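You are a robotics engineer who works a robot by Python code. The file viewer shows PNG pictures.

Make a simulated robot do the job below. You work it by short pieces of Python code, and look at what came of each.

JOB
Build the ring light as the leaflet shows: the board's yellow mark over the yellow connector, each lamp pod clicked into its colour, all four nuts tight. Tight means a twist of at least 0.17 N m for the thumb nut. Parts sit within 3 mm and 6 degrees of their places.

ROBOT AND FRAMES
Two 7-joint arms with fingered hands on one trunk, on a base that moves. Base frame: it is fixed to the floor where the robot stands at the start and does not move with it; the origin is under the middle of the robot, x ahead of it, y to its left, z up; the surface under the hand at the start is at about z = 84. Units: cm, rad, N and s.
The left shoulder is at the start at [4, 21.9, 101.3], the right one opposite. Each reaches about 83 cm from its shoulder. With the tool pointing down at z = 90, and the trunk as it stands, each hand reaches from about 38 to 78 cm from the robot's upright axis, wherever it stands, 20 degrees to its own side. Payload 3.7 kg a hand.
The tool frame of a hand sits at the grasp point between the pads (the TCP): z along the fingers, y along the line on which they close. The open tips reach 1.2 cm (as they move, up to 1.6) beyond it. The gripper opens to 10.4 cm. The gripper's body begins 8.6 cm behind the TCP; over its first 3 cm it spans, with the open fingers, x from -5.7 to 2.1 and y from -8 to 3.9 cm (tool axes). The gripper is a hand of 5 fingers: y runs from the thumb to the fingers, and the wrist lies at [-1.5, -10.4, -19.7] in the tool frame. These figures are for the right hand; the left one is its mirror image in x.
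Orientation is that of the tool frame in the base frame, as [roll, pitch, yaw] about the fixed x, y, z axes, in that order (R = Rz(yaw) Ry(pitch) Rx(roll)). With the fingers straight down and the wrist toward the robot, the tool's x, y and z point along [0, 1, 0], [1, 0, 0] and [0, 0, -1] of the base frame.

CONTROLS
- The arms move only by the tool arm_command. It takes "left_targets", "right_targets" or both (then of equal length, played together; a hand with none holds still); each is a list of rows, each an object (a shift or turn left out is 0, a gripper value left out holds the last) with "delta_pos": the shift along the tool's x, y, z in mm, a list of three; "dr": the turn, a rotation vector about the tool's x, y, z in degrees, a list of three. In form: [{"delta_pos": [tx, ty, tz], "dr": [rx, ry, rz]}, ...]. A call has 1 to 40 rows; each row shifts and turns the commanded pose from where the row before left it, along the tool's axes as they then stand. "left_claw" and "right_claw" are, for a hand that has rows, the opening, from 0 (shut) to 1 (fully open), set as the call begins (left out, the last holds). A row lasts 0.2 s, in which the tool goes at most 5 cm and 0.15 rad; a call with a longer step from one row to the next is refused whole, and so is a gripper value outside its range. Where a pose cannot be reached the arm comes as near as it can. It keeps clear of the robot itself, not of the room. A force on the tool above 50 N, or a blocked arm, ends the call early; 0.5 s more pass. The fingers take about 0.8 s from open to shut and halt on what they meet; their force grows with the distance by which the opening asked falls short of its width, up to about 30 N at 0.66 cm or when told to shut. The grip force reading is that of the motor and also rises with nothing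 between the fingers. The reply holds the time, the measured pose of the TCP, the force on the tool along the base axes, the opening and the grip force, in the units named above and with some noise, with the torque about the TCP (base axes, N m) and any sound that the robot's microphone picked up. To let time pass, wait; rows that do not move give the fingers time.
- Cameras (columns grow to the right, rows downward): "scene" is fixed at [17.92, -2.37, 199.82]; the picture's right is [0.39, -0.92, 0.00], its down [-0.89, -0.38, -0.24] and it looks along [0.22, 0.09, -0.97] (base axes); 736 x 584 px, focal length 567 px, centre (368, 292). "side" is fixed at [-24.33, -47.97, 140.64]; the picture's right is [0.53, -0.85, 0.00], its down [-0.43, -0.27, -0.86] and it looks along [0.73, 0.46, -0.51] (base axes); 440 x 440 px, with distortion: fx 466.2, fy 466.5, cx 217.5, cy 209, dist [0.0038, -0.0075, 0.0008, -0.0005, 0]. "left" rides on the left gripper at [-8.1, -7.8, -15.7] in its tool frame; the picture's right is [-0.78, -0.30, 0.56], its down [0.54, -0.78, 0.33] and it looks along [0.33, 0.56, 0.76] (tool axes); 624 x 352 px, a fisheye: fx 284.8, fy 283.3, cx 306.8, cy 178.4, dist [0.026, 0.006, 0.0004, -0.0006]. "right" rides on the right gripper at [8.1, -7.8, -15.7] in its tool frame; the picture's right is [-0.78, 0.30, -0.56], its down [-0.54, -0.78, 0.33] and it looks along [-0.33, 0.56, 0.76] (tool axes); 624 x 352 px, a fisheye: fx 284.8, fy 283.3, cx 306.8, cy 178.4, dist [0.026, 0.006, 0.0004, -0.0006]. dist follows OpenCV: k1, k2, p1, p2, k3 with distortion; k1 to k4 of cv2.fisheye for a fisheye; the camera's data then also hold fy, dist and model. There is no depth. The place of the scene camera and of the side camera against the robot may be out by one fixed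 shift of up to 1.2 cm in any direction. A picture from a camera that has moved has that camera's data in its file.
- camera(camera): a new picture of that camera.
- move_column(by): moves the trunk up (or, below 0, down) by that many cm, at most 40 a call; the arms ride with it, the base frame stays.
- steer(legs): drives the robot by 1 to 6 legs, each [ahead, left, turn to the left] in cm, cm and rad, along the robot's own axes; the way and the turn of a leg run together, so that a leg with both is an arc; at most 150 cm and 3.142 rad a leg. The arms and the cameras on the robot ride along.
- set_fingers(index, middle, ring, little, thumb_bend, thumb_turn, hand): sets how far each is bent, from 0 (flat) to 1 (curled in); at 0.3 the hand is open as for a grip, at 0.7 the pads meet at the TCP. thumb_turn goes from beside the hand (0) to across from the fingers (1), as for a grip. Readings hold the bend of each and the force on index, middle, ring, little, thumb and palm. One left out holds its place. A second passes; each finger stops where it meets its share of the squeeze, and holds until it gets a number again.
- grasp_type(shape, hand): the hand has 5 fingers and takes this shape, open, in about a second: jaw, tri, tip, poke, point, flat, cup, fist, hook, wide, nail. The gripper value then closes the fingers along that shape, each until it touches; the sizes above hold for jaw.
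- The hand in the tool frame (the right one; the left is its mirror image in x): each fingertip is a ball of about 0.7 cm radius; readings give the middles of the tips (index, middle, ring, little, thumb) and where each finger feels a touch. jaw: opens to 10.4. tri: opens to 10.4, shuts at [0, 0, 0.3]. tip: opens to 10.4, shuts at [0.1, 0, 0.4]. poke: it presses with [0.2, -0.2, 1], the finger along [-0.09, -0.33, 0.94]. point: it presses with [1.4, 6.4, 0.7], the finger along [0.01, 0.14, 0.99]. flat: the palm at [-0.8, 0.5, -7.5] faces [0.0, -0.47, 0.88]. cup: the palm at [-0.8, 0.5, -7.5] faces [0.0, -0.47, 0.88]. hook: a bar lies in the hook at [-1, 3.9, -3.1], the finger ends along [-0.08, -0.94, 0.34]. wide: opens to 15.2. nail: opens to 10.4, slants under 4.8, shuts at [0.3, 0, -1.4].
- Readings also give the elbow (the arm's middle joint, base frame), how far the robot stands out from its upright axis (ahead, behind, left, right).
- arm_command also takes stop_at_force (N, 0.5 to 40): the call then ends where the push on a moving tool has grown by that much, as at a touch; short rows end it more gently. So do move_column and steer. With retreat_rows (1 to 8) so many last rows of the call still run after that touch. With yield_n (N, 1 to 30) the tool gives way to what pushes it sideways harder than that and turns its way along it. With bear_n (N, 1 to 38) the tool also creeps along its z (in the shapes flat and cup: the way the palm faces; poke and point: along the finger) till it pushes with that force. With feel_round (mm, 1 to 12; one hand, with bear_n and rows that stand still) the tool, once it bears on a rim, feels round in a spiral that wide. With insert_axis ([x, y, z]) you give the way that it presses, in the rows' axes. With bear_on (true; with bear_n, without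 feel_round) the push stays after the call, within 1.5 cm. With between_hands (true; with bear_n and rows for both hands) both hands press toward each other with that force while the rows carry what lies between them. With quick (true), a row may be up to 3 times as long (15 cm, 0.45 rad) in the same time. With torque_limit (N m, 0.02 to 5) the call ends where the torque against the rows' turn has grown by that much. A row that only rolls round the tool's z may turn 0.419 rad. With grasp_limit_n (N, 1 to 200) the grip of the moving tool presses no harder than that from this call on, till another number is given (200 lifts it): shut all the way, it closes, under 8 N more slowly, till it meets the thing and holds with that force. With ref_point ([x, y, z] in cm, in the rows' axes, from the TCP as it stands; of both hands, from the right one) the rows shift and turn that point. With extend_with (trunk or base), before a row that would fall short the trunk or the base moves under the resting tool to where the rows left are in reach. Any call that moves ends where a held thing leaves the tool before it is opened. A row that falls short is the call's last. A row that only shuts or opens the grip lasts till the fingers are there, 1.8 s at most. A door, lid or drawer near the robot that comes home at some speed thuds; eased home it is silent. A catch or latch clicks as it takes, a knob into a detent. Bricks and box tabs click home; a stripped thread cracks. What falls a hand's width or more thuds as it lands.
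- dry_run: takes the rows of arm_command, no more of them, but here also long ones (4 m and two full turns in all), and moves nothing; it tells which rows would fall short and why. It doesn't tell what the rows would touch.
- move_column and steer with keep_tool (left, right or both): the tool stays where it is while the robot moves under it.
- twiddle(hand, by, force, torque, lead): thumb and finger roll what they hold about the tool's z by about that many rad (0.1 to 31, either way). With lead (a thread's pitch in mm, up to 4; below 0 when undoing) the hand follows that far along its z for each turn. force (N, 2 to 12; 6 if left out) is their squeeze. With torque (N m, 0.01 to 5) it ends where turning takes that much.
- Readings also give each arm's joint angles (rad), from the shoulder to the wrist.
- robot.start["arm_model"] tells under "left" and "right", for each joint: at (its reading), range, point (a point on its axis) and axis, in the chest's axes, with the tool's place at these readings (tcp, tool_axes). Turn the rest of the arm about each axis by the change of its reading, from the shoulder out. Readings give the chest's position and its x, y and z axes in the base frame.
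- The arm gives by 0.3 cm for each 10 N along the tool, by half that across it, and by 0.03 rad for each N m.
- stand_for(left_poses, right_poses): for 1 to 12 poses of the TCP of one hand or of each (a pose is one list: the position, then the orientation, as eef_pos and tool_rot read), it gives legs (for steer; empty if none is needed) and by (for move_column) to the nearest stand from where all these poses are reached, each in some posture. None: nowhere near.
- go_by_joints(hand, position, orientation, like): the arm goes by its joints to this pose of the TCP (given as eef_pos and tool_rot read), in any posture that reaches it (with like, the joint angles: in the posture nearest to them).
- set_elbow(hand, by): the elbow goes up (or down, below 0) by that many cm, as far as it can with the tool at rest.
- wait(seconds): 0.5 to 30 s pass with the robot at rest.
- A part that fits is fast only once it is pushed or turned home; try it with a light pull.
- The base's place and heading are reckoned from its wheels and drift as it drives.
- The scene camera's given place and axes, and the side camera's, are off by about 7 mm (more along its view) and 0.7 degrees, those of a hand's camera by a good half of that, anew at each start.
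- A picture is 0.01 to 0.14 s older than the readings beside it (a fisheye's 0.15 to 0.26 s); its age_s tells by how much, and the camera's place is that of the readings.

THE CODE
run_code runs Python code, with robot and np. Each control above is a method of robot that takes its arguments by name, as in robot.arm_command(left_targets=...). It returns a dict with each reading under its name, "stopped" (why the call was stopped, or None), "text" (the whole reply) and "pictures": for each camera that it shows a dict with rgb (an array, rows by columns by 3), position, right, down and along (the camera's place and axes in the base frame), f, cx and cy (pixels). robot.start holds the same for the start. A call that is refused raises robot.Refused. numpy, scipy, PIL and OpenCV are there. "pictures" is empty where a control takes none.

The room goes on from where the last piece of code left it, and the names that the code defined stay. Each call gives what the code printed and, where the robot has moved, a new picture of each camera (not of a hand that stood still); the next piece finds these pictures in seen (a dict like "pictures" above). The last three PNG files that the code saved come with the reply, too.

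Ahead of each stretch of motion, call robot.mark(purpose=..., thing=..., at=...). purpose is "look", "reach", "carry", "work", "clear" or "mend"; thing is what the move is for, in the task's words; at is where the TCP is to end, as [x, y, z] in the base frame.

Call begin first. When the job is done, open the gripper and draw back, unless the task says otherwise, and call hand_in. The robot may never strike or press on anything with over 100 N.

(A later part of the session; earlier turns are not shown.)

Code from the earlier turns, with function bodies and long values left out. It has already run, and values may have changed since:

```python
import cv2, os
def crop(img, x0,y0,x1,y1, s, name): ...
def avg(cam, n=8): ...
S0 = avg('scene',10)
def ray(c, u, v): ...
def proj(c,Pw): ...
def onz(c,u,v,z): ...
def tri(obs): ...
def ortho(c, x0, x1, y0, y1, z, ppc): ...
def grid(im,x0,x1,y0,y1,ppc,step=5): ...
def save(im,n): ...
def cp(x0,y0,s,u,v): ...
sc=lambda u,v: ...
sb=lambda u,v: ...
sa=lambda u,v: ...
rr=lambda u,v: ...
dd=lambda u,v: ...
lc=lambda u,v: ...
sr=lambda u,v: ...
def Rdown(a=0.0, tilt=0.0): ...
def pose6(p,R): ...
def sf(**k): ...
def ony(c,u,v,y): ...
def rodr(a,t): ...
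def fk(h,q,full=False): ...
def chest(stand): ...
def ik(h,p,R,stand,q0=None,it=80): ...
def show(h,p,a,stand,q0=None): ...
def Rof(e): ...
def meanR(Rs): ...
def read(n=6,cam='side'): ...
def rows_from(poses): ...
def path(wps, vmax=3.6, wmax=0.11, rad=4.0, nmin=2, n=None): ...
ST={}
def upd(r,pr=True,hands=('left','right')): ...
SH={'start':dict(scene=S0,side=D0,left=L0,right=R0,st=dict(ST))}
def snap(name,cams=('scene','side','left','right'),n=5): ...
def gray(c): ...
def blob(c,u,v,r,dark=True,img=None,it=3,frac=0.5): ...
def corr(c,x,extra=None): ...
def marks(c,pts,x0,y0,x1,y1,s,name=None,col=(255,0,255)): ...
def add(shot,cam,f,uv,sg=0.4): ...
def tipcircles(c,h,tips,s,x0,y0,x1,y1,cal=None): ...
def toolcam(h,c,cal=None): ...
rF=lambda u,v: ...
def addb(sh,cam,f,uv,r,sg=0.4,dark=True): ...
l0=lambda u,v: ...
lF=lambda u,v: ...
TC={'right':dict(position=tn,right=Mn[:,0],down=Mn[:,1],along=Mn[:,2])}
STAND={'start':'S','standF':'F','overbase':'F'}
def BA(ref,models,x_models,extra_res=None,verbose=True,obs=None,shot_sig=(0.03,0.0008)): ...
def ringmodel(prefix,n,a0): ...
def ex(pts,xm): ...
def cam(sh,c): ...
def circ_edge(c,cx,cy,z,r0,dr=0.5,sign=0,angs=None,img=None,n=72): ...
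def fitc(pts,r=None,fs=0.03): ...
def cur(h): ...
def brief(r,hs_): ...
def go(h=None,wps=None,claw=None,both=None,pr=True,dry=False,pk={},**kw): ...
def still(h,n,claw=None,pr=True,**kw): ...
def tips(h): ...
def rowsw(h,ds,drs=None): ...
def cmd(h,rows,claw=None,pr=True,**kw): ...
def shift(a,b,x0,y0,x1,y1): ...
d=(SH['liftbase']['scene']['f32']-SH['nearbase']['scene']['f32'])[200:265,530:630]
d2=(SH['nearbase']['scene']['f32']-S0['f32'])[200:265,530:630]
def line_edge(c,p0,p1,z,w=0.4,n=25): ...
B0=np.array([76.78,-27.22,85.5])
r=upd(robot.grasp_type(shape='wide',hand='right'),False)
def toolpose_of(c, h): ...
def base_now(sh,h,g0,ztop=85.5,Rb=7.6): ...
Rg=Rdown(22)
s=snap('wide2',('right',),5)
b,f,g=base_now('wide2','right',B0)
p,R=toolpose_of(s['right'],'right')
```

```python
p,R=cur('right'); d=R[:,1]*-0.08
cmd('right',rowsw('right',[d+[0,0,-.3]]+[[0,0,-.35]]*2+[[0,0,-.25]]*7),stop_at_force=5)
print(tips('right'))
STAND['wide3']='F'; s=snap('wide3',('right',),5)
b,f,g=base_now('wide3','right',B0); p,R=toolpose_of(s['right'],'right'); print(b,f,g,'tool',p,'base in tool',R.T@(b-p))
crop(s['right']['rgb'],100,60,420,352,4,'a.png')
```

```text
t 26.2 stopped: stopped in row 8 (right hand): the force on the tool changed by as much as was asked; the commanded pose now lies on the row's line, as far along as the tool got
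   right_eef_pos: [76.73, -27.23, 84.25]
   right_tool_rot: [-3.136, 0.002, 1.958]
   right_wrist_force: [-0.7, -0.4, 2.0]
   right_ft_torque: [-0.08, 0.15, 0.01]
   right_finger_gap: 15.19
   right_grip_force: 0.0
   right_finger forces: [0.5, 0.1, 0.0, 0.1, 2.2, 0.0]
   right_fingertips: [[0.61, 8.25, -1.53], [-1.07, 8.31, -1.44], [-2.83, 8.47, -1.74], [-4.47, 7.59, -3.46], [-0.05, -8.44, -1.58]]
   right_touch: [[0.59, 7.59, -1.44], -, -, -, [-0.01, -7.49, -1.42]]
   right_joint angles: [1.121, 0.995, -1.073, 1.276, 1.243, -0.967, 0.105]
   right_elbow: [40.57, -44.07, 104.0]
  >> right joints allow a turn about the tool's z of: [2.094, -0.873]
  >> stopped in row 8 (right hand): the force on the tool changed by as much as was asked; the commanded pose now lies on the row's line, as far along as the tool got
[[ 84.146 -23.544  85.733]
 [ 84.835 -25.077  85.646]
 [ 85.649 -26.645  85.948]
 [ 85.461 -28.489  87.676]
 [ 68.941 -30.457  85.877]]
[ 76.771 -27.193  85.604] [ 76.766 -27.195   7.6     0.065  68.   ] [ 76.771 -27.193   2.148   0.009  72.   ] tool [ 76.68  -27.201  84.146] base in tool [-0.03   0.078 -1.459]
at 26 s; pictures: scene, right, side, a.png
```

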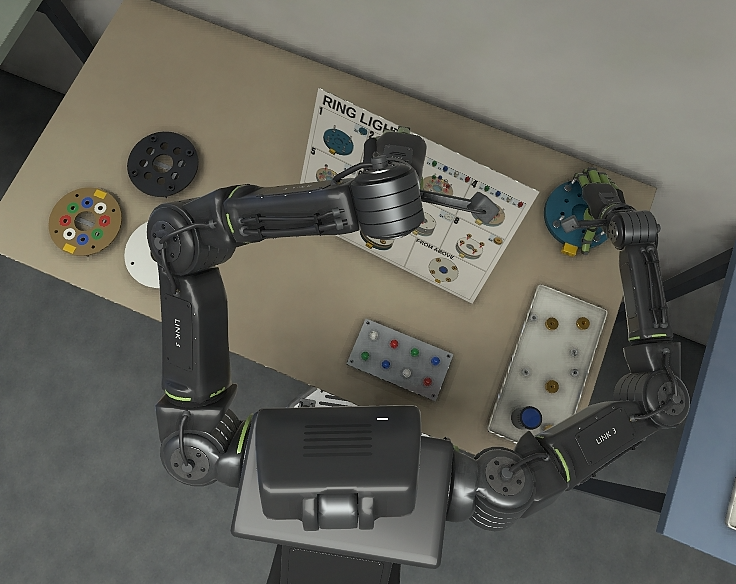

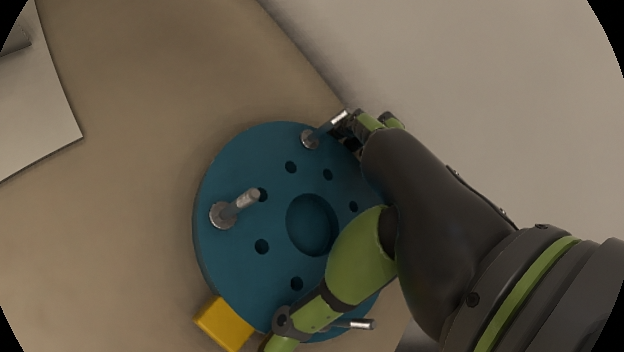

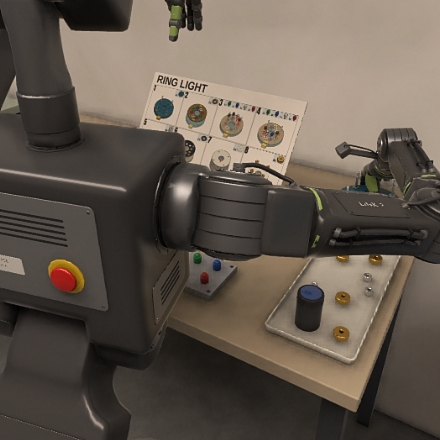

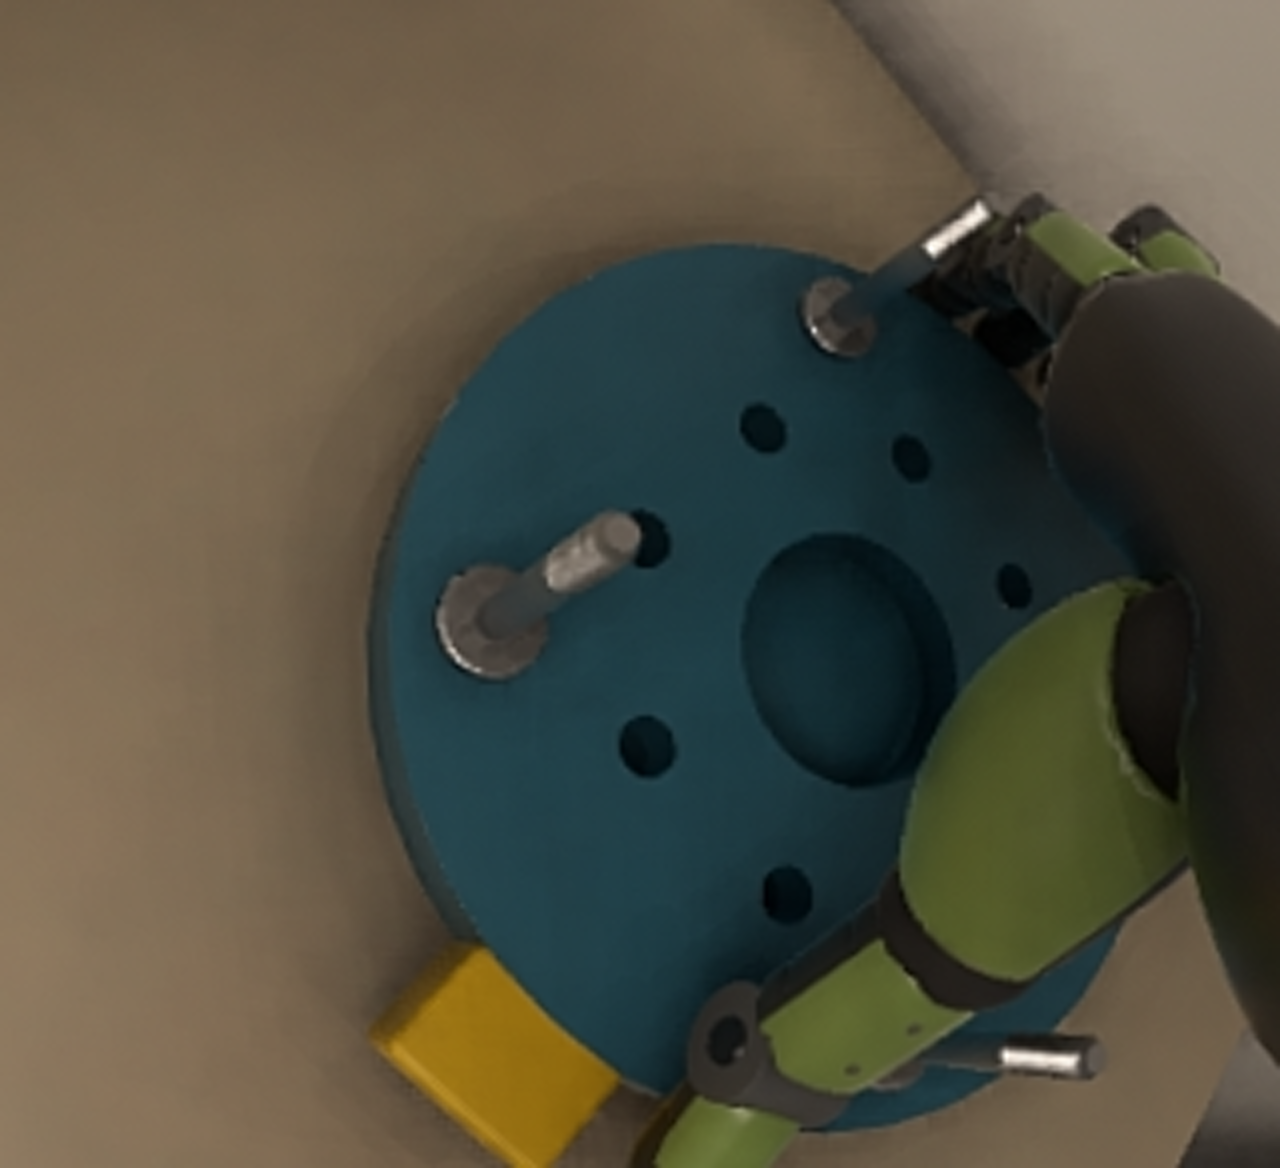

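```python
print(ST['right_bend'])
r=upd(robot.set_fingers(index=0.105,middle=0.115,hand='right'),False); brief(r,['right']); print(ST['right_bend'])
```

```text
[0.14, 0.16, 0.13, 0.01, 0.0, 1.0]
t 27.3 stopped: None
   right_eef_pos: [76.81, -27.29, 84.5]
   right_tool_rot: [3.135, 0.001, 1.957]
   right_wrist_force: [1.5, -0.5, 4.1]
   right_mean force: [0.17, 0.14, 2.97]
   right_ft_torque: [0.04, -0.14, 0.02]
   right_finger_gap: 15.56
   right_grip_force: 2.5
   right_finger forces: [0.0, 4.6, 0.1, 0.1, 1.3, 0.1]
   right_fingertips: [[0.84, 8.58, -1.57], [-1.07, 8.03, -0.03], [-2.83, 8.47, -1.74], [-4.51, 7.66, -3.57], [-0.05, -8.44, -1.58]]
   right_touch: [-, [-1.05, 7.59, -0.61], -, -, [0.02, -7.69, -1.21]]
   right_joint angles: [1.121, 0.997, -1.07, 1.279, 1.241, -0.96, 0.105]
   right_elbow: [40.57, -44.07, 104.0]
[0.11, 0.17, 0.13, 0.03, 0.0, 1.0]
at 27 s; pictures: scene, right, side
```

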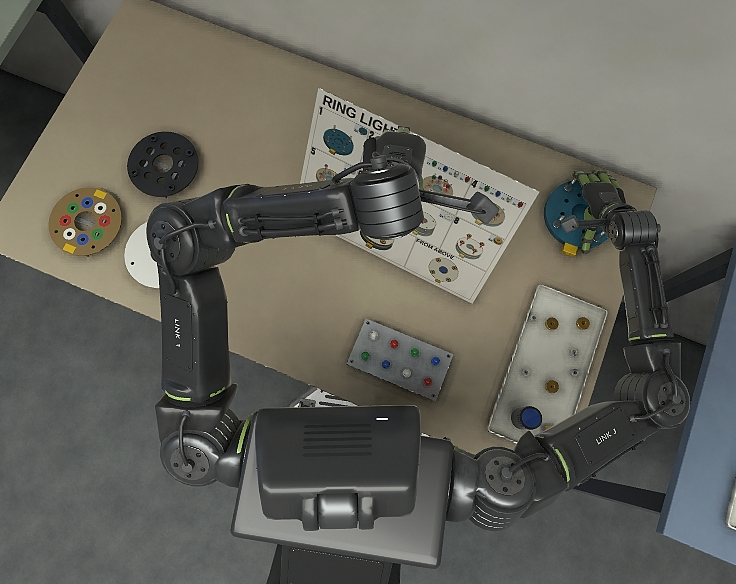

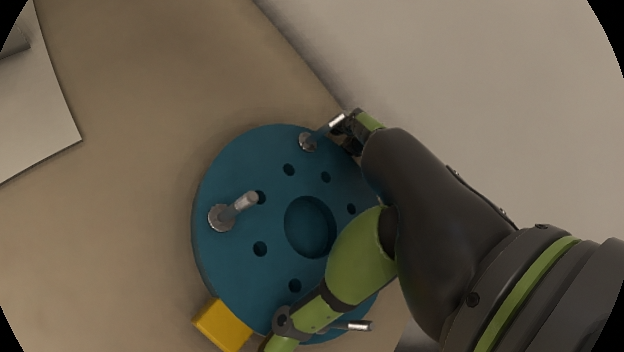

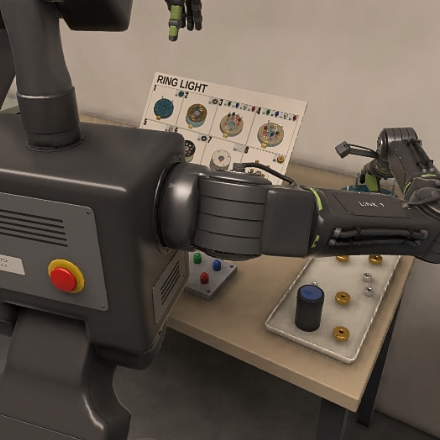

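```python
r=upd(robot.set_fingers(middle=0.06,hand='right'),False); brief(r,['right']); print(ST['right_bend']); print(tips('right'))
STAND['wide4']='F'; s=snap('wide4',('right',),5)
b,f,g=base_now('wide4','right',B0); p,R=toolpose_of(s['right'],'right'); print(b,f,g,'tool',p,'base in tool',R.T@(b-p))
crop(s['right']['rgb'],100,60,420,352,4,'a.png')
```

```text
t 28.2 stopped: None
   right_eef_pos: [76.64, -27.29, 84.21]
   right_tool_rot: [-3.138, 0.003, 1.958]
   right_wrist_force: [-1.1, -0.1, 2.0]
   right_mean force: [-0.29, -0.13, 2.53]
   right_ft_torque: [-0.01, 0.14, 0.0]
   right_finger_gap: 15.56
   right_grip_force: 0.9
   right_finger forces: [0.0, 0.0, 0.1, 0.1, 1.8, 0.1]
   right_fingertips: [[0.84, 8.58, -1.57], [-1.04, 9.78, -1.2], [-2.83, 8.47, -1.74], [-4.51, 7.66, -3.57], [-0.05, -8.44, -1.58]]
   right_touch: [-, -, -, -, [-0.03, -7.43, -1.29]]
   right_joint angles: [1.122, 0.995, -1.073, 1.274, 1.243, -0.967, 0.103]
   right_elbow: [40.57, -44.07, 104.0]
[0.11, 0.06, 0.13, 0.03, 0.0, 1.0]
[[ 84.271 -23.266  85.747]
 [ 86.091 -24.555  85.378]
 [ 85.555 -26.705  85.928]
 [ 85.444 -28.559  87.766]
 [ 68.847 -30.517  85.82 ]]
[ 76.745 -27.245  85.676] [ 76.727 -27.243   7.6     0.038  68.   ] [ 76.745 -27.245   2.149   0.009  72.   ] tool [ 76.65 -27.25  84.29] base in tool [-0.033  0.083 -1.387]
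at 28 s; pictures: scene, side, a.png
```

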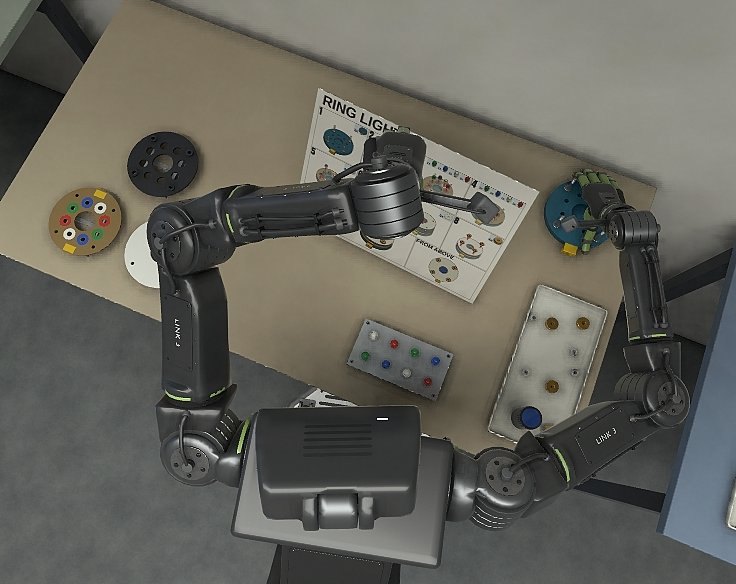

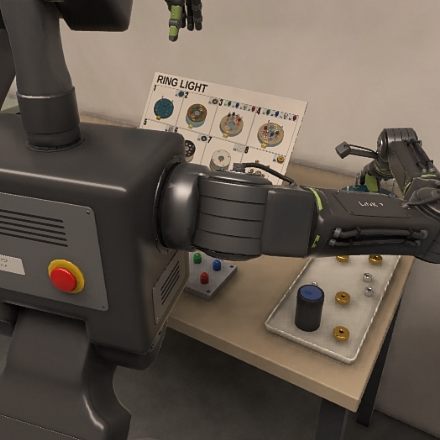

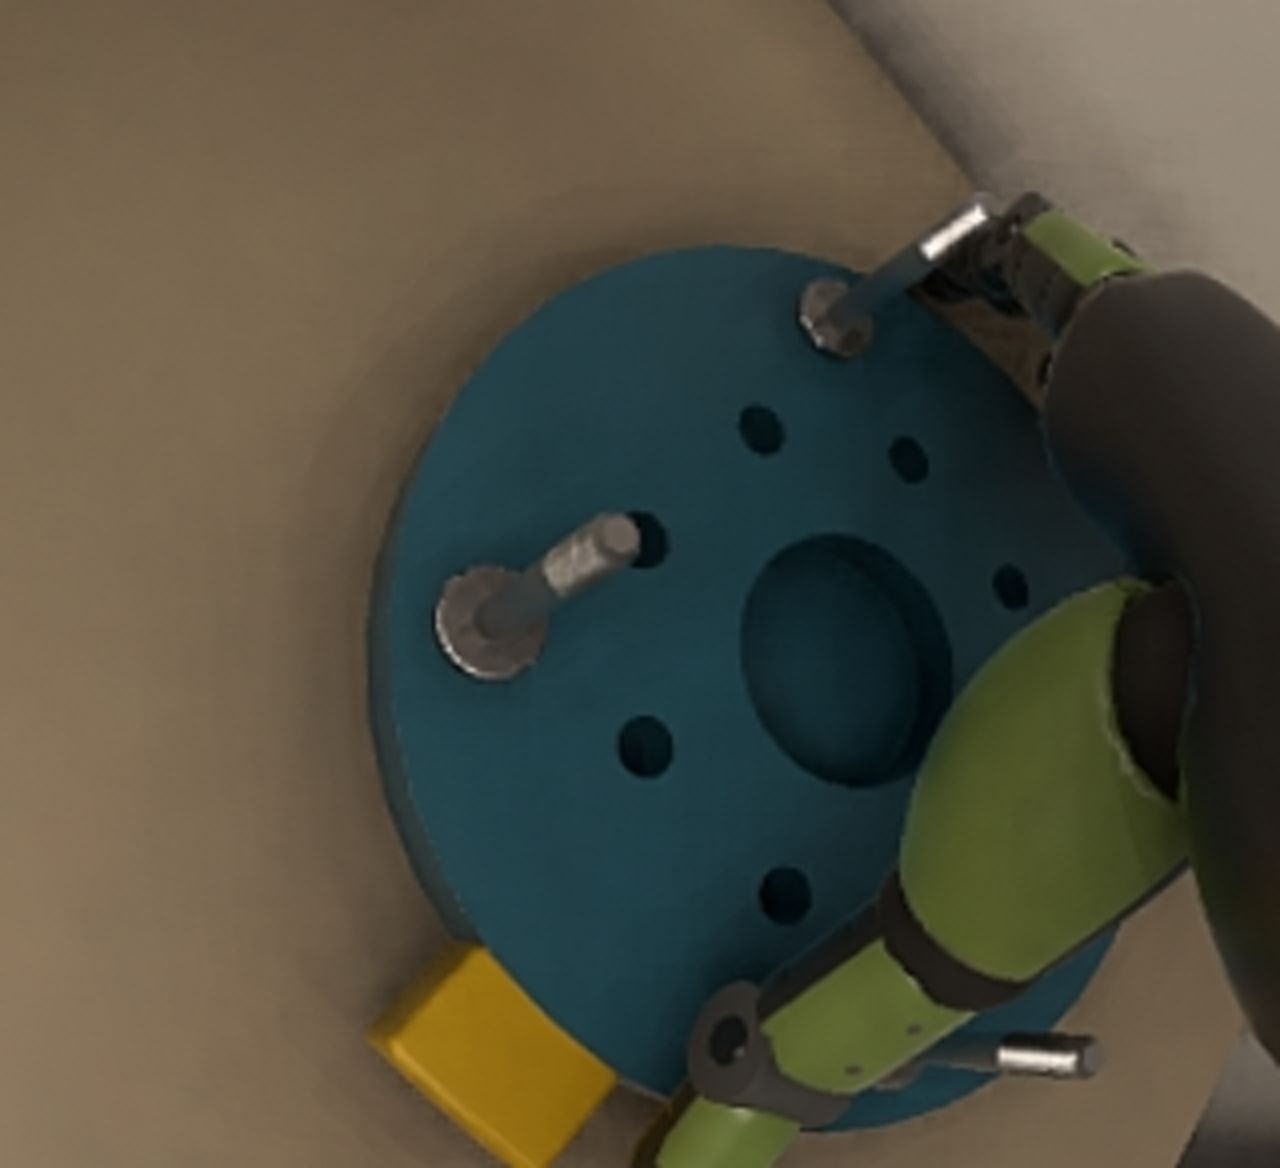

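```python
p,R=cur('right'); d=R[:,1]*-0.27
cmd('right',rowsw('right',[d+[0,0,0.05],[0,0,-.15]]+[[0,0,-.18]]*5),stop_at_force=6)
print(tips('right'))
STAND['wide5']='F'; s=snap('wide5',('right',),5)
b,f,g=base_now('wide5','right',B0); p,R=toolpose_of(s['right'],'right'); print(b,f,g,'tool',p,'base in tool',R.T@(b-p))
crop(s['right']['rgb'],100,60,420,352,4,'a.png')
```

```text
t 29.9 stopped: stopped in row 6 (right hand): the force on the tool changed by as much as was asked; the commanded pose now lies on the row's line, as far along as the tool got
   right_eef_pos: [76.39, -27.4, 84.03]
   right_tool_rot: [-3.133, 0.002, 1.954]
   right_wrist_force: [-0.7, -0.7, 2.6]
   right_ft_torque: [-0.04, 0.13, 0.01]
   right_finger_gap: 15.64
   right_grip_force: 0.9
   right_finger forces: [0.4, 0.0, 0.1, 0.0, 2.2, 0.0]
   right_fingertips: [[0.76, 8.69, -1.64], [-1.04, 9.78, -1.2], [-2.83, 8.47, -1.74], [-4.51, 7.66, -3.57], [-0.05, -8.44, -1.58]]
   right_touch: [[0.87, 7.92, -1.72], -, -, -, [-0.12, -7.15, -1.49]]
   right_joint angles: [1.115, 1.0, -1.072, 1.281, 1.243, -0.969, 0.106]
   right_elbow: [40.75, -43.91, 103.41]
  >> right joints allow a turn about the tool's z of: [2.094, -0.873]
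  >> stopped in row 6 (right hand): the force on the tool changed by as much as was asked; the commanded pose now lies on the row's line, as far along as the tool got
[[ 84.177 -23.438  85.594]
 [ 85.858 -24.702  85.148]
 [ 85.316 -26.849  85.703]
 [ 85.206 -28.701  87.543]
 [ 68.592 -30.594  85.683]]
[ 76.765 -27.175  85.588] [ 76.757 -27.177   7.6     0.103  72.   ] [ 76.765 -27.175   2.153   0.012  72.   ] tool [ 76.421 -27.325  83.925] base in tool [ 0.009  0.361 -1.666]
at 30 s; pictures: scene, side, a.png
```

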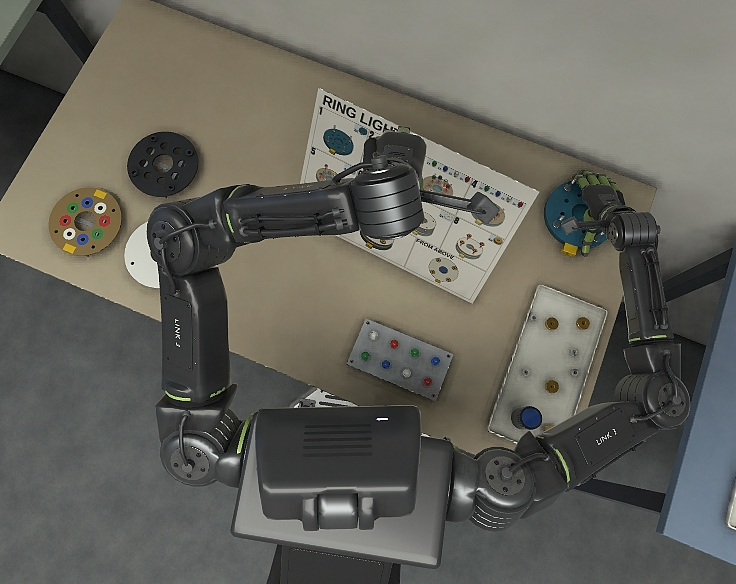

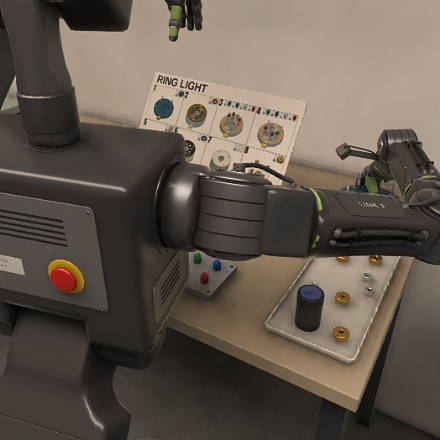

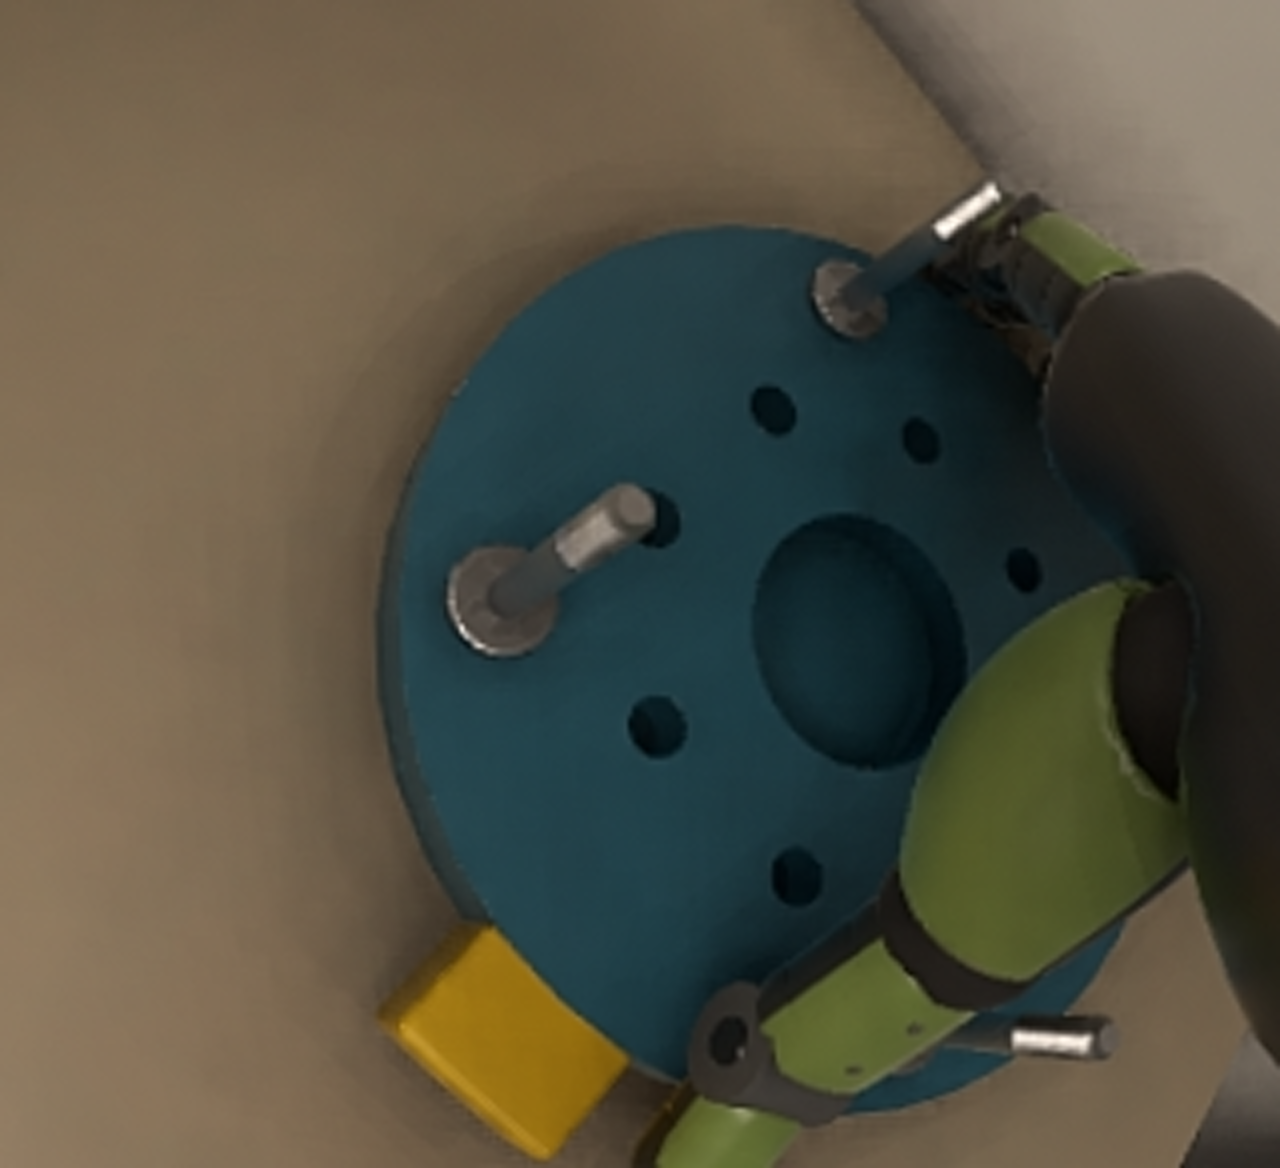

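```python
B0=np.array([76.76,-27.2,85.55]); Rg=Rdown(44.6,-4)
pg=np.array([B0[0],B0[1],0])-Rdown(44.6)[:,0]*0.31
p,R=cur('right')
robot.mark(purpose='mend',thing='base',at=[float(pg[0]),float(pg[1]),87.8])
go('right',[(p+[0.3,0.12,3.0],R),([pg[0],pg[1],89.2],Rdown(30,-1)),([pg[0],pg[1],89.0],Rg),([pg[0],pg[1],87.5],Rg)],pk=dict(vmax=1.3,wmax=0.12,rad=1),stop_at_force=5)
print(tips('right'))
STAND['stud1']='F'; s=snap('stud1',('right',),5)
b,f,g=base_now('stud1','right',B0); p,R=toolpose_of(s['right'],'right'); print(b,f,g,'tool',p,'base in tool',R.T@(b-p))
for a in (47,227): print(a,R.T@(b+[6.3*np.cos(np.radians(a)),6.3*np.sin(np.radians(a)),4.15]-p))
crop(s['right']['rgb'],100,60,420,352,4,'a.png')
```

```text
t 31.1 stopped: stopped in row 3 (right hand): the held thing left the tool; the commanded pose is now the measured one
   right_eef_pos: [76.51, -27.48, 84.44]
   right_tool_rot: [3.14, 0.001, 1.955]
   right_wrist_force: [0.3, 0.0, -0.1]
   right_ft_torque: [0.04, -0.01, 0.03]
   right_finger_gap: 15.48
   right_grip_force: 0.1
   right_finger forces: [0.1, 0.1, 0.0, 0.0, 0.1, 0.0]
   right_fingertips: [[0.9, 8.55, -1.28], [-1.04, 9.78, -1.2], [-2.83, 8.47, -1.74], [-4.51, 7.66, -3.57], [0.02, -8.44, -1.51]]
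   right_joint angles: [1.117, 1.005, -1.061, 1.29, 1.244, -0.97, 0.106]
   right_elbow: [40.42, -44.27, 103.73]
  >> right joints allow a turn about the tool's z of: [2.094, -0.873]
  >> stopped in row 3 (right hand): the held thing left the tool; the commanded pose is now the measured one
[[ 84.097 -23.44   85.733]
 [ 85.965 -24.778  85.657]
 [ 85.42  -26.928  86.196]
 [ 85.295 -28.789  88.027]
 [ 68.675 -30.624  85.937]]
[ 76.828 -27.246  85.638] [ 76.814 -27.242   7.6     0.061  72.   ] [ 76.828 -27.246   2.154   0.007  72.   ] tool [ 76.54  -27.405  84.521] base in tool [ 0.04   0.327 -1.117]
47 [ 2.699  6.038 -5.268]
227 [-2.621 -5.384 -5.266]
at 31 s; pictures: scene, right, side, a.png
```

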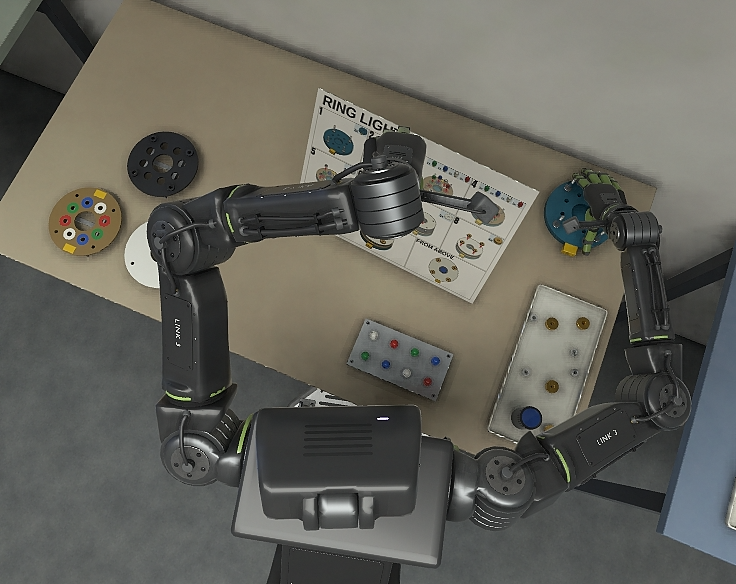

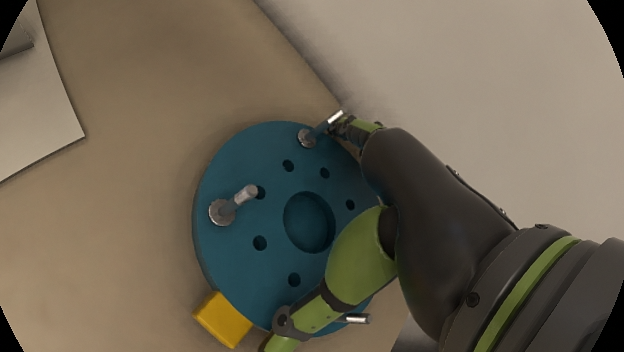

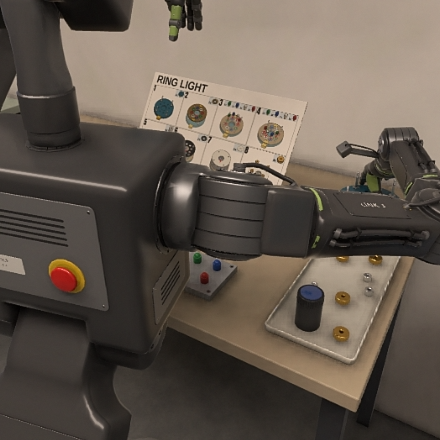

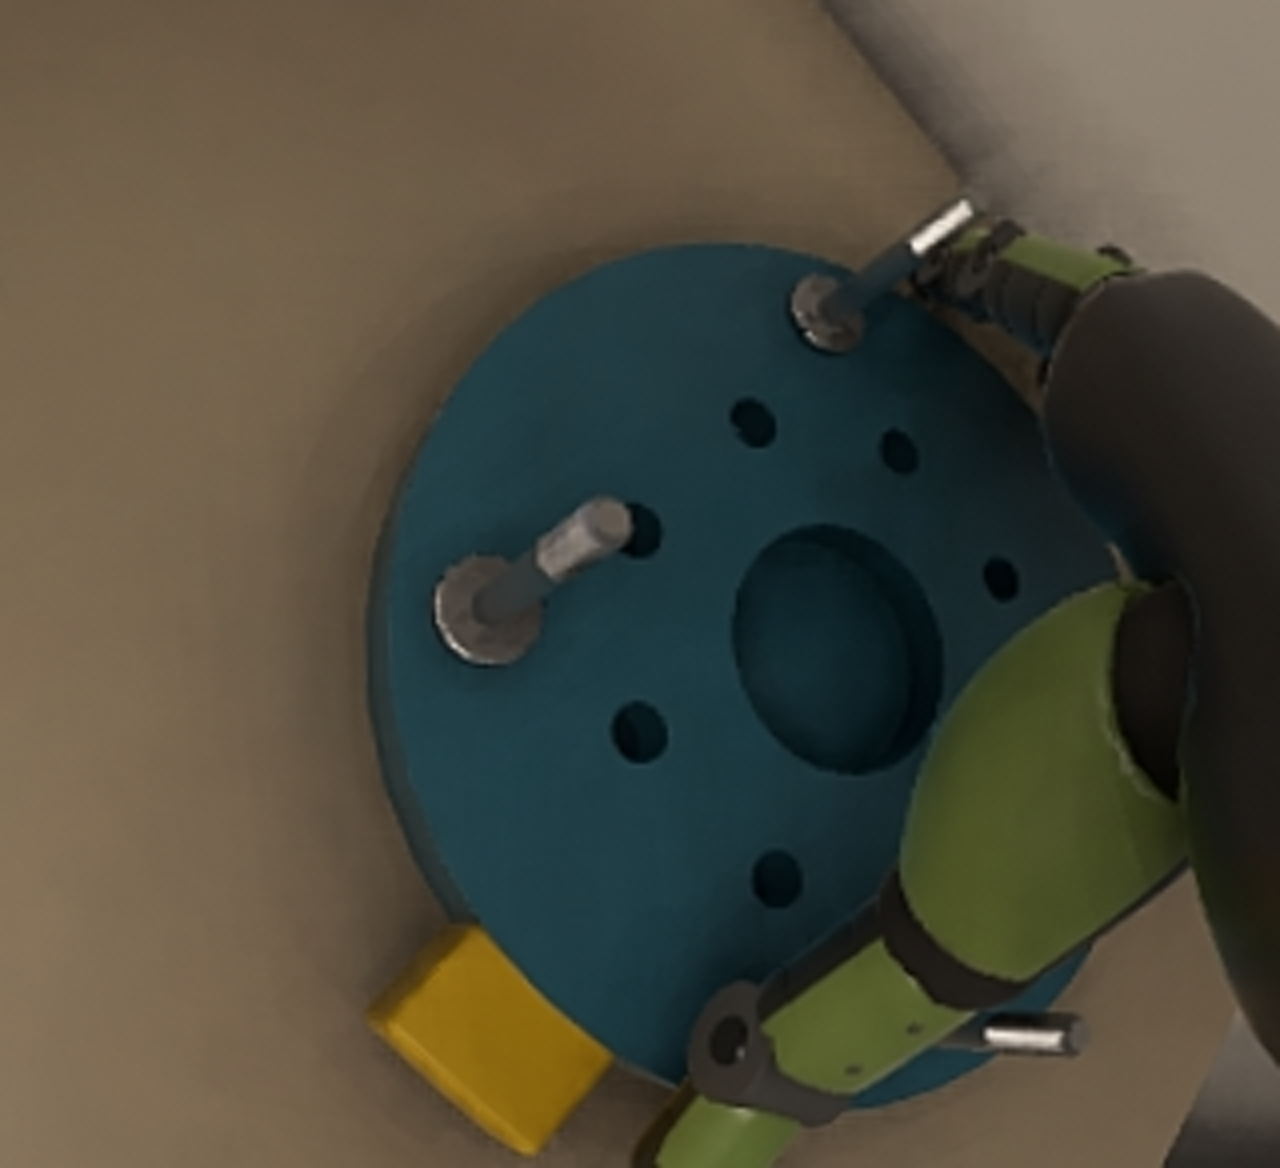

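```python
p,R=cur('right')
go('right',[(p+[0.25,0.15,2.8],R),([pg[0],pg[1],88.9],Rdown(30,-1)),([pg[0],pg[1],88.8],Rg)],pk=dict(vmax=1.5,wmax=0.12,rad=1),pr=False)
print(ST['stopped'])
go('right',[([pg[0],pg[1],87.6],Rg)],claw=0.98,pk=dict(vmax=0.8),stop_at_force=5)
print(tips('right'))
STAND['stud1']='F'; s=snap('stud1',('right',),5)
b,f,g=base_now('stud1','right',B0); p,R=toolpose_of(s['right'],'right'); print(b,f,g,'tool',p,'base in tool',R.T@(b-p))
for a in (47,227): print(a,R.T@(b+[6.3*np.cos(np.radians(a)),6.3*np.sin(np.radians(a)),4.15]-p))
crop(s['right']['rgb'],100,60,420,352,4,'a.png')
```

```text
None
t 34.2 stopped: stopped in row 4 (right hand): the force on the tool changed by as much as was asked; the commanded pose now lies on the row's line, as far along as the tool got
   right_eef_pos: [76.91, -27.47, 88.58]
   right_tool_rot: [3.075, -0.001, 2.352]
   right_wrist_force: [0.6, -0.5, 2.5]
   right_ft_torque: [-0.06, 0.06, 0.06]
   right_finger_gap: 14.94
   right_grip_force: 0.0
   right_finger forces: [0.1, 0.0, 0.0, 0.0, 2.2, 0.1]
   right_fingertips: [[0.7, 8.13, -1.29], [-1.11, 8.25, -1.27], [-2.71, 8.21, -1.57], [-4.54, 7.56, -3.48], [-0.01, -8.32, -1.43]]
   right_touch: [-, -, -, -, [-0.02, -6.28, -1.9]]
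   right_joint angles: [1.155, 0.967, -0.934, 1.107, 1.578, -1.091, -0.546]
   right_elbow: [41.1, -43.08, 104.43]
  >> right joints allow a turn about the tool's z of: [2.618, -0.524]
  >> stopped in row 4 (right hand): the force on the tool changed by as much as was asked; the commanded pose now lies on the row's line, as far along as the tool got
[[ 82.117 -21.323  90.409]
 [ 83.478 -22.523  90.395]
 [ 84.562 -23.701  90.69 ]
 [ 85.301 -25.548  92.551]
 [ 70.955 -33.39   89.453]]
[ 76.825 -27.059  85.689] [ 76.807 -27.059   7.594   0.026  72.   ] [ 76.825 -27.059   2.154   0.006  72.   ] tool [ 77.115 -27.3    88.603] base in tool [ 0.375 -0.221  2.906]
47 [ 0.627  6.324 -0.837]
227 [ 0.124 -6.241 -1.634]
at 34 s; pictures: scene, right, side, a.png
```

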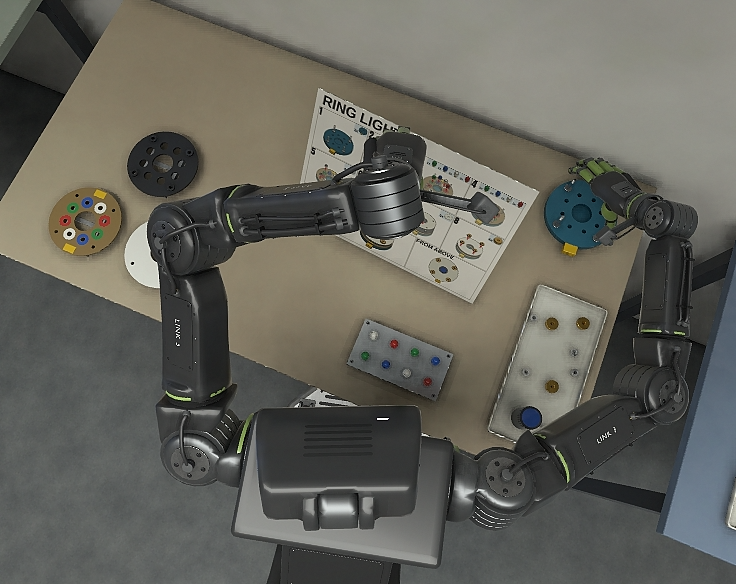

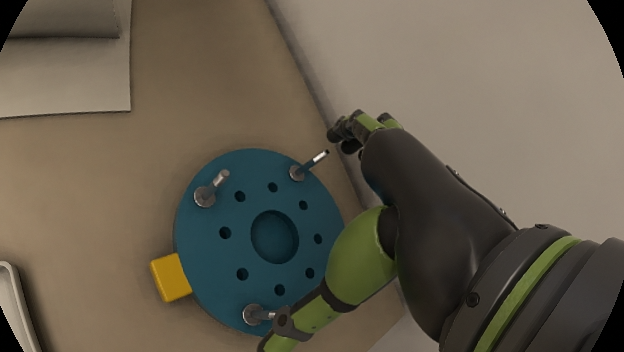

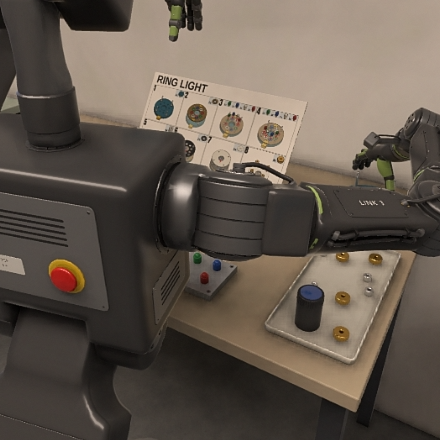

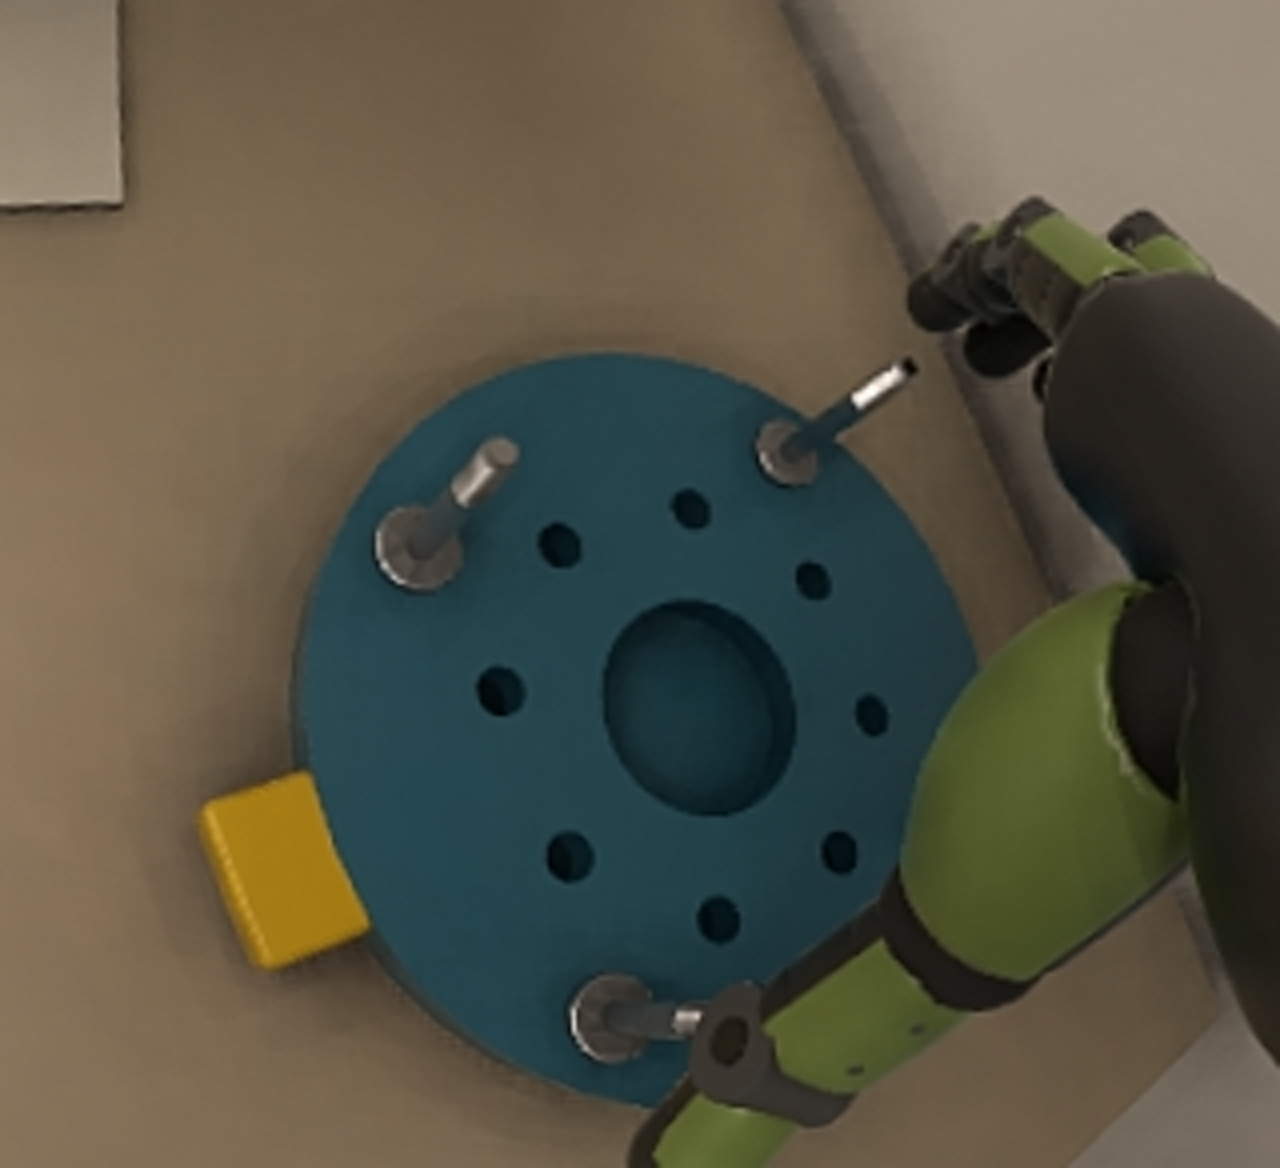

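```python
def dr(h,wps,start=None):
    ps_=[start or cur(h)]+wps
    r=robot.dry_run(**{h+'_targets':rows_from([(np.array(p,float),R) for p,R in ps_])})
    return r['text'].split('\n')[0]
up=([74,-28,96],Rdown(40))
for nm_,p in [('pod nr',[30.9,-10.2,86.5]),('pod nl',[30.9,3.3,86.5]),('pod fl',[35.4,3.3,86.5]),('lens',[31.6,-30,90]),('nutD',[31.4,-35.7,85.5]),('nutC',[39.6,-33.1,85.5]),('sp4',[40.3,-27.5,85.5]),('sp3',[44.1,-36.5,85.5])]:
    for a in (-40,0,40,70,100,130):
        t=dr('right',[up,([50,-26,96],Rdown((40+a)/2)),([p[0],p[1],p[2]+6],Rdown(a)),(p,Rdown(a))])
        print(nm_,a,t[:230])
```

```text
pod nr -40 right hand would fall short: row 3, 4 (row 3: joint 4 at its end (1 is at the shoulder); short by 24.8 cm and 0.681 rad; the last pose is in reach with the trunk moved by -20.0 cm; with extend_with the robot looks for a place from
pod nr 0 right hand would fall short: row 3, 4 (row 3: joint 4 at its end (1 is at the shoulder); short by 23.0 cm and 0.332 rad; no clear posture reaches the last pose from here; it does with the base -7.1 cm ahead and -7.1 to the left; i
pod nr 40 right hand would fall short: row 3, 4 (row 3: joint 4 at its end (1 is at the shoulder); short by 19.5 cm and 0.0 rad; the last pose is in reach with the trunk moved by -30.0 cm; with extend_with the robot looks for a place from w
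pod nr 70 right hand would fall short: row 3, 4 (row 3: joint 4 at its end (1 is at the shoulder); short by 15.6 cm and 0.175 rad; the last pose is in reach with the trunk moved by -25.0 cm; with extend_with the robot looks for a place from
pod nr 100 right hand would fall short: row 3, 4 (row 3: joint 4 at its end (1 is at the shoulder); short by 10.2 cm and 0.209 rad; the last pose is in reach with the trunk moved by 10.0 cm; with extend_with the robot looks for a place from 
pod nr 130 every row is in reach
pod nl -40 right hand would fall short: row 3, 4 (row 3: joint 4 at its end (1 is at the shoulder); short by 34.8 cm and 0.698 rad; another posture of the arm reaches the last pose; with extend_with the robot looks for a place from which the
pod nl 0 right hand would fall short: row 3, 4 (row 3: joint 4 at its end (1 is at the shoulder); short by 32.6 cm and 0.332 rad; the last pose is in reach with the trunk moved by -15.0 cm; with extend_with the robot looks for a place from
pod nl 40 right hand would fall short: row 3, 4 (row 3: joint 4 at its end (1 is at the shoulder); short by 28.2 cm and 0.0 rad; the last pose is in reach with the trunk moved by 5.0 cm; with extend_with the robot looks for a place from whi
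pod nl 70 right hand would fall short: row 3, 4 (row 3: joint 4 at its end (1 is at the shoulder); short by 23.2 cm and 0.157 rad; the last pose is in reach with the trunk moved by 5.0 cm; with extend_with the robot looks for a place from w
pod nl 100 every row is in reach
pod nl 130 every row is in reach
pod fl -40 right hand would fall short: row 3, 4 (row 3: joint 4 at its end (1 is at the shoulder); short by 32.6 cm and 0.681 rad; another posture of the arm reaches the last pose; with extend_with the robot looks for a place from which the
pod fl 0 right hand would fall short: row 3, 4 (row 3: joint 4 at its end (1 is at the shoulder); short by 30.0 cm and 0.314 rad; another posture of the arm reaches the last pose; with extend_with the robot looks for a place from which the
pod fl 40 right hand would fall short: row 3, 4 (row 3: joint 4 at its end (1 is at the shoulder); short by 24.8 cm and 0.0 rad; another posture of the arm reaches the last pose; with extend_with the robot looks for a place from which the r
pod fl 70 right hand would fall short: row 3, 4 (row 3: joint 4 at its end (1 is at the shoulder); short by 17.7 cm and 0.14 rad; another posture of the arm reaches the last pose; with extend_with the robot looks for a place from which the 
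pod fl 100 every row is in reach
pod fl 130 every row is in reach
lens -40 right hand would fall short: row 3, 4 (row 3: joint 4 at its end (1 is at the shoulder); short by 18.7 cm and 0.698 rad; the last pose is in reach with the trunk moved by -25.0 cm; with extend_with the robot looks for a place from
lens 0 right hand would fall short: row 3, 4 (row 3: joint 4 at its end (1 is at the shoulder); short by 16.6 cm and 0.314 rad; the last pose is in reach with the trunk moved by -25.0 cm; with extend_with the robot looks for a place from
lens 40 right hand would fall short: row 3, 4 (row 3: joint 4 at its end (1 is at the shoulder); short by 11.9 cm and 0.0 rad; the last pose is in reach with the trunk moved by -20.0 cm; with extend_with the robot looks for a place from w
lens 70 right hand would fall short: row 3, 4 (row 3: joint 4 at its end (1 is at the shoulder); short by 4.9 cm and 0.07 rad; the last pose is in reach with the trunk moved by 10.0 cm; with extend_with the robot looks for a place from wh
lens 100 every row is in reach
lens 130 every row is in reach
nutD -40 right hand would fall short: row 3, 4 (row 3: joint 4 at its end (1 is at the shoulder); short by 21.3 cm and 0.698 rad; the last pose is in reach with the trunk moved by -30.0 cm; with extend_with the robot looks for a place from
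nutD 0 right hand would fall short: row 3, 4 (row 3: joint 4 at its end (1 is at the shoulder); short by 18.9 cm and 0.314 rad; the last pose is in reach with the trunk moved by -25.0 cm; with extend_with the robot looks for a place from
nutD 40 right hand would fall short: row 3, 4 (row 3: joint 4 at its end (1 is at the shoulder); short by 11.9 cm and 0.0 rad; the last pose is in reach with the trunk moved by 5.0 cm; with extend_with the robot looks for a place from whi
nutD 70 every row is in reach
nutD 100 every row is in reach
nutD 130 every row is in reach
nutC -40 right hand would fall short: row 3, 4 (row 3: joint 4 at its end (1 is at the shoulder); short by 13.2 cm and 0.681 rad; the last pose is in reach with the trunk moved by -25.0 cm; with extend_with the robot looks for a place from
nutC 0 right hand would fall short: row 3, 4 (row 3: joint 4 at its end (1 is at the shoulder); short by 10.8 cm and 0.279 rad; the last pose is in reach with the trunk moved by -25.0 cm; with extend_with the robot looks for a place from
nutC 40 every row is in reach
nutC 70 every row is in reach
nutC 100 every row is in reach
nutC 130 every row is in reach
sp4 -40 right hand would fall short: row 3, 4 (row 3: joint 4 at its end (1 is at the shoulder); short by 10.6 cm and 0.698 rad; the last pose is in reach with the trunk moved by -25.0 cm; with extend_with the robot looks for a place from
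sp4 0 right hand would fall short: row 3, 4 (row 3: joint 4 at its end (1 is at the shoulder); short by 8.9 cm and 0.279 rad; the last pose is in reach with the trunk moved by -25.0 cm; with extend_with the robot looks for a place from 
sp4 40 right hand would fall short: row 3, 4 (row 3: joint 4 at its end (1 is at the shoulder); short by 4.4 cm and 0.0 rad; the last pose is in reach with the trunk moved by 10.0 cm; with extend_with the robot looks for a place from whi
sp4 70 every row is in reach
sp4 100 every row is in reach
sp4 130 every row is in reach
sp3 -40 right hand would fall short: row 3, 4 (row 3: joint 4 at its end (1 is at the shoulder); short by 12.5 cm and 0.681 rad; the last pose is in reach with the trunk moved by 10.0 cm; with extend_with the robot looks for a place from 
sp3 0 right hand would fall short: row 3, 4 (row 3: joint 4 at its end (1 is at the shoulder); short by 6.4 cm and 0.175 rad; the last pose is in reach with the trunk moved by 5.0 cm; with extend_with the robot looks for a place from wh
sp3 40 every row is in reach
sp3 70 every row is in reach
sp3 100 every row is in reach
sp3 130 every row is in reach
at 34 s; pictures: scene, side
```

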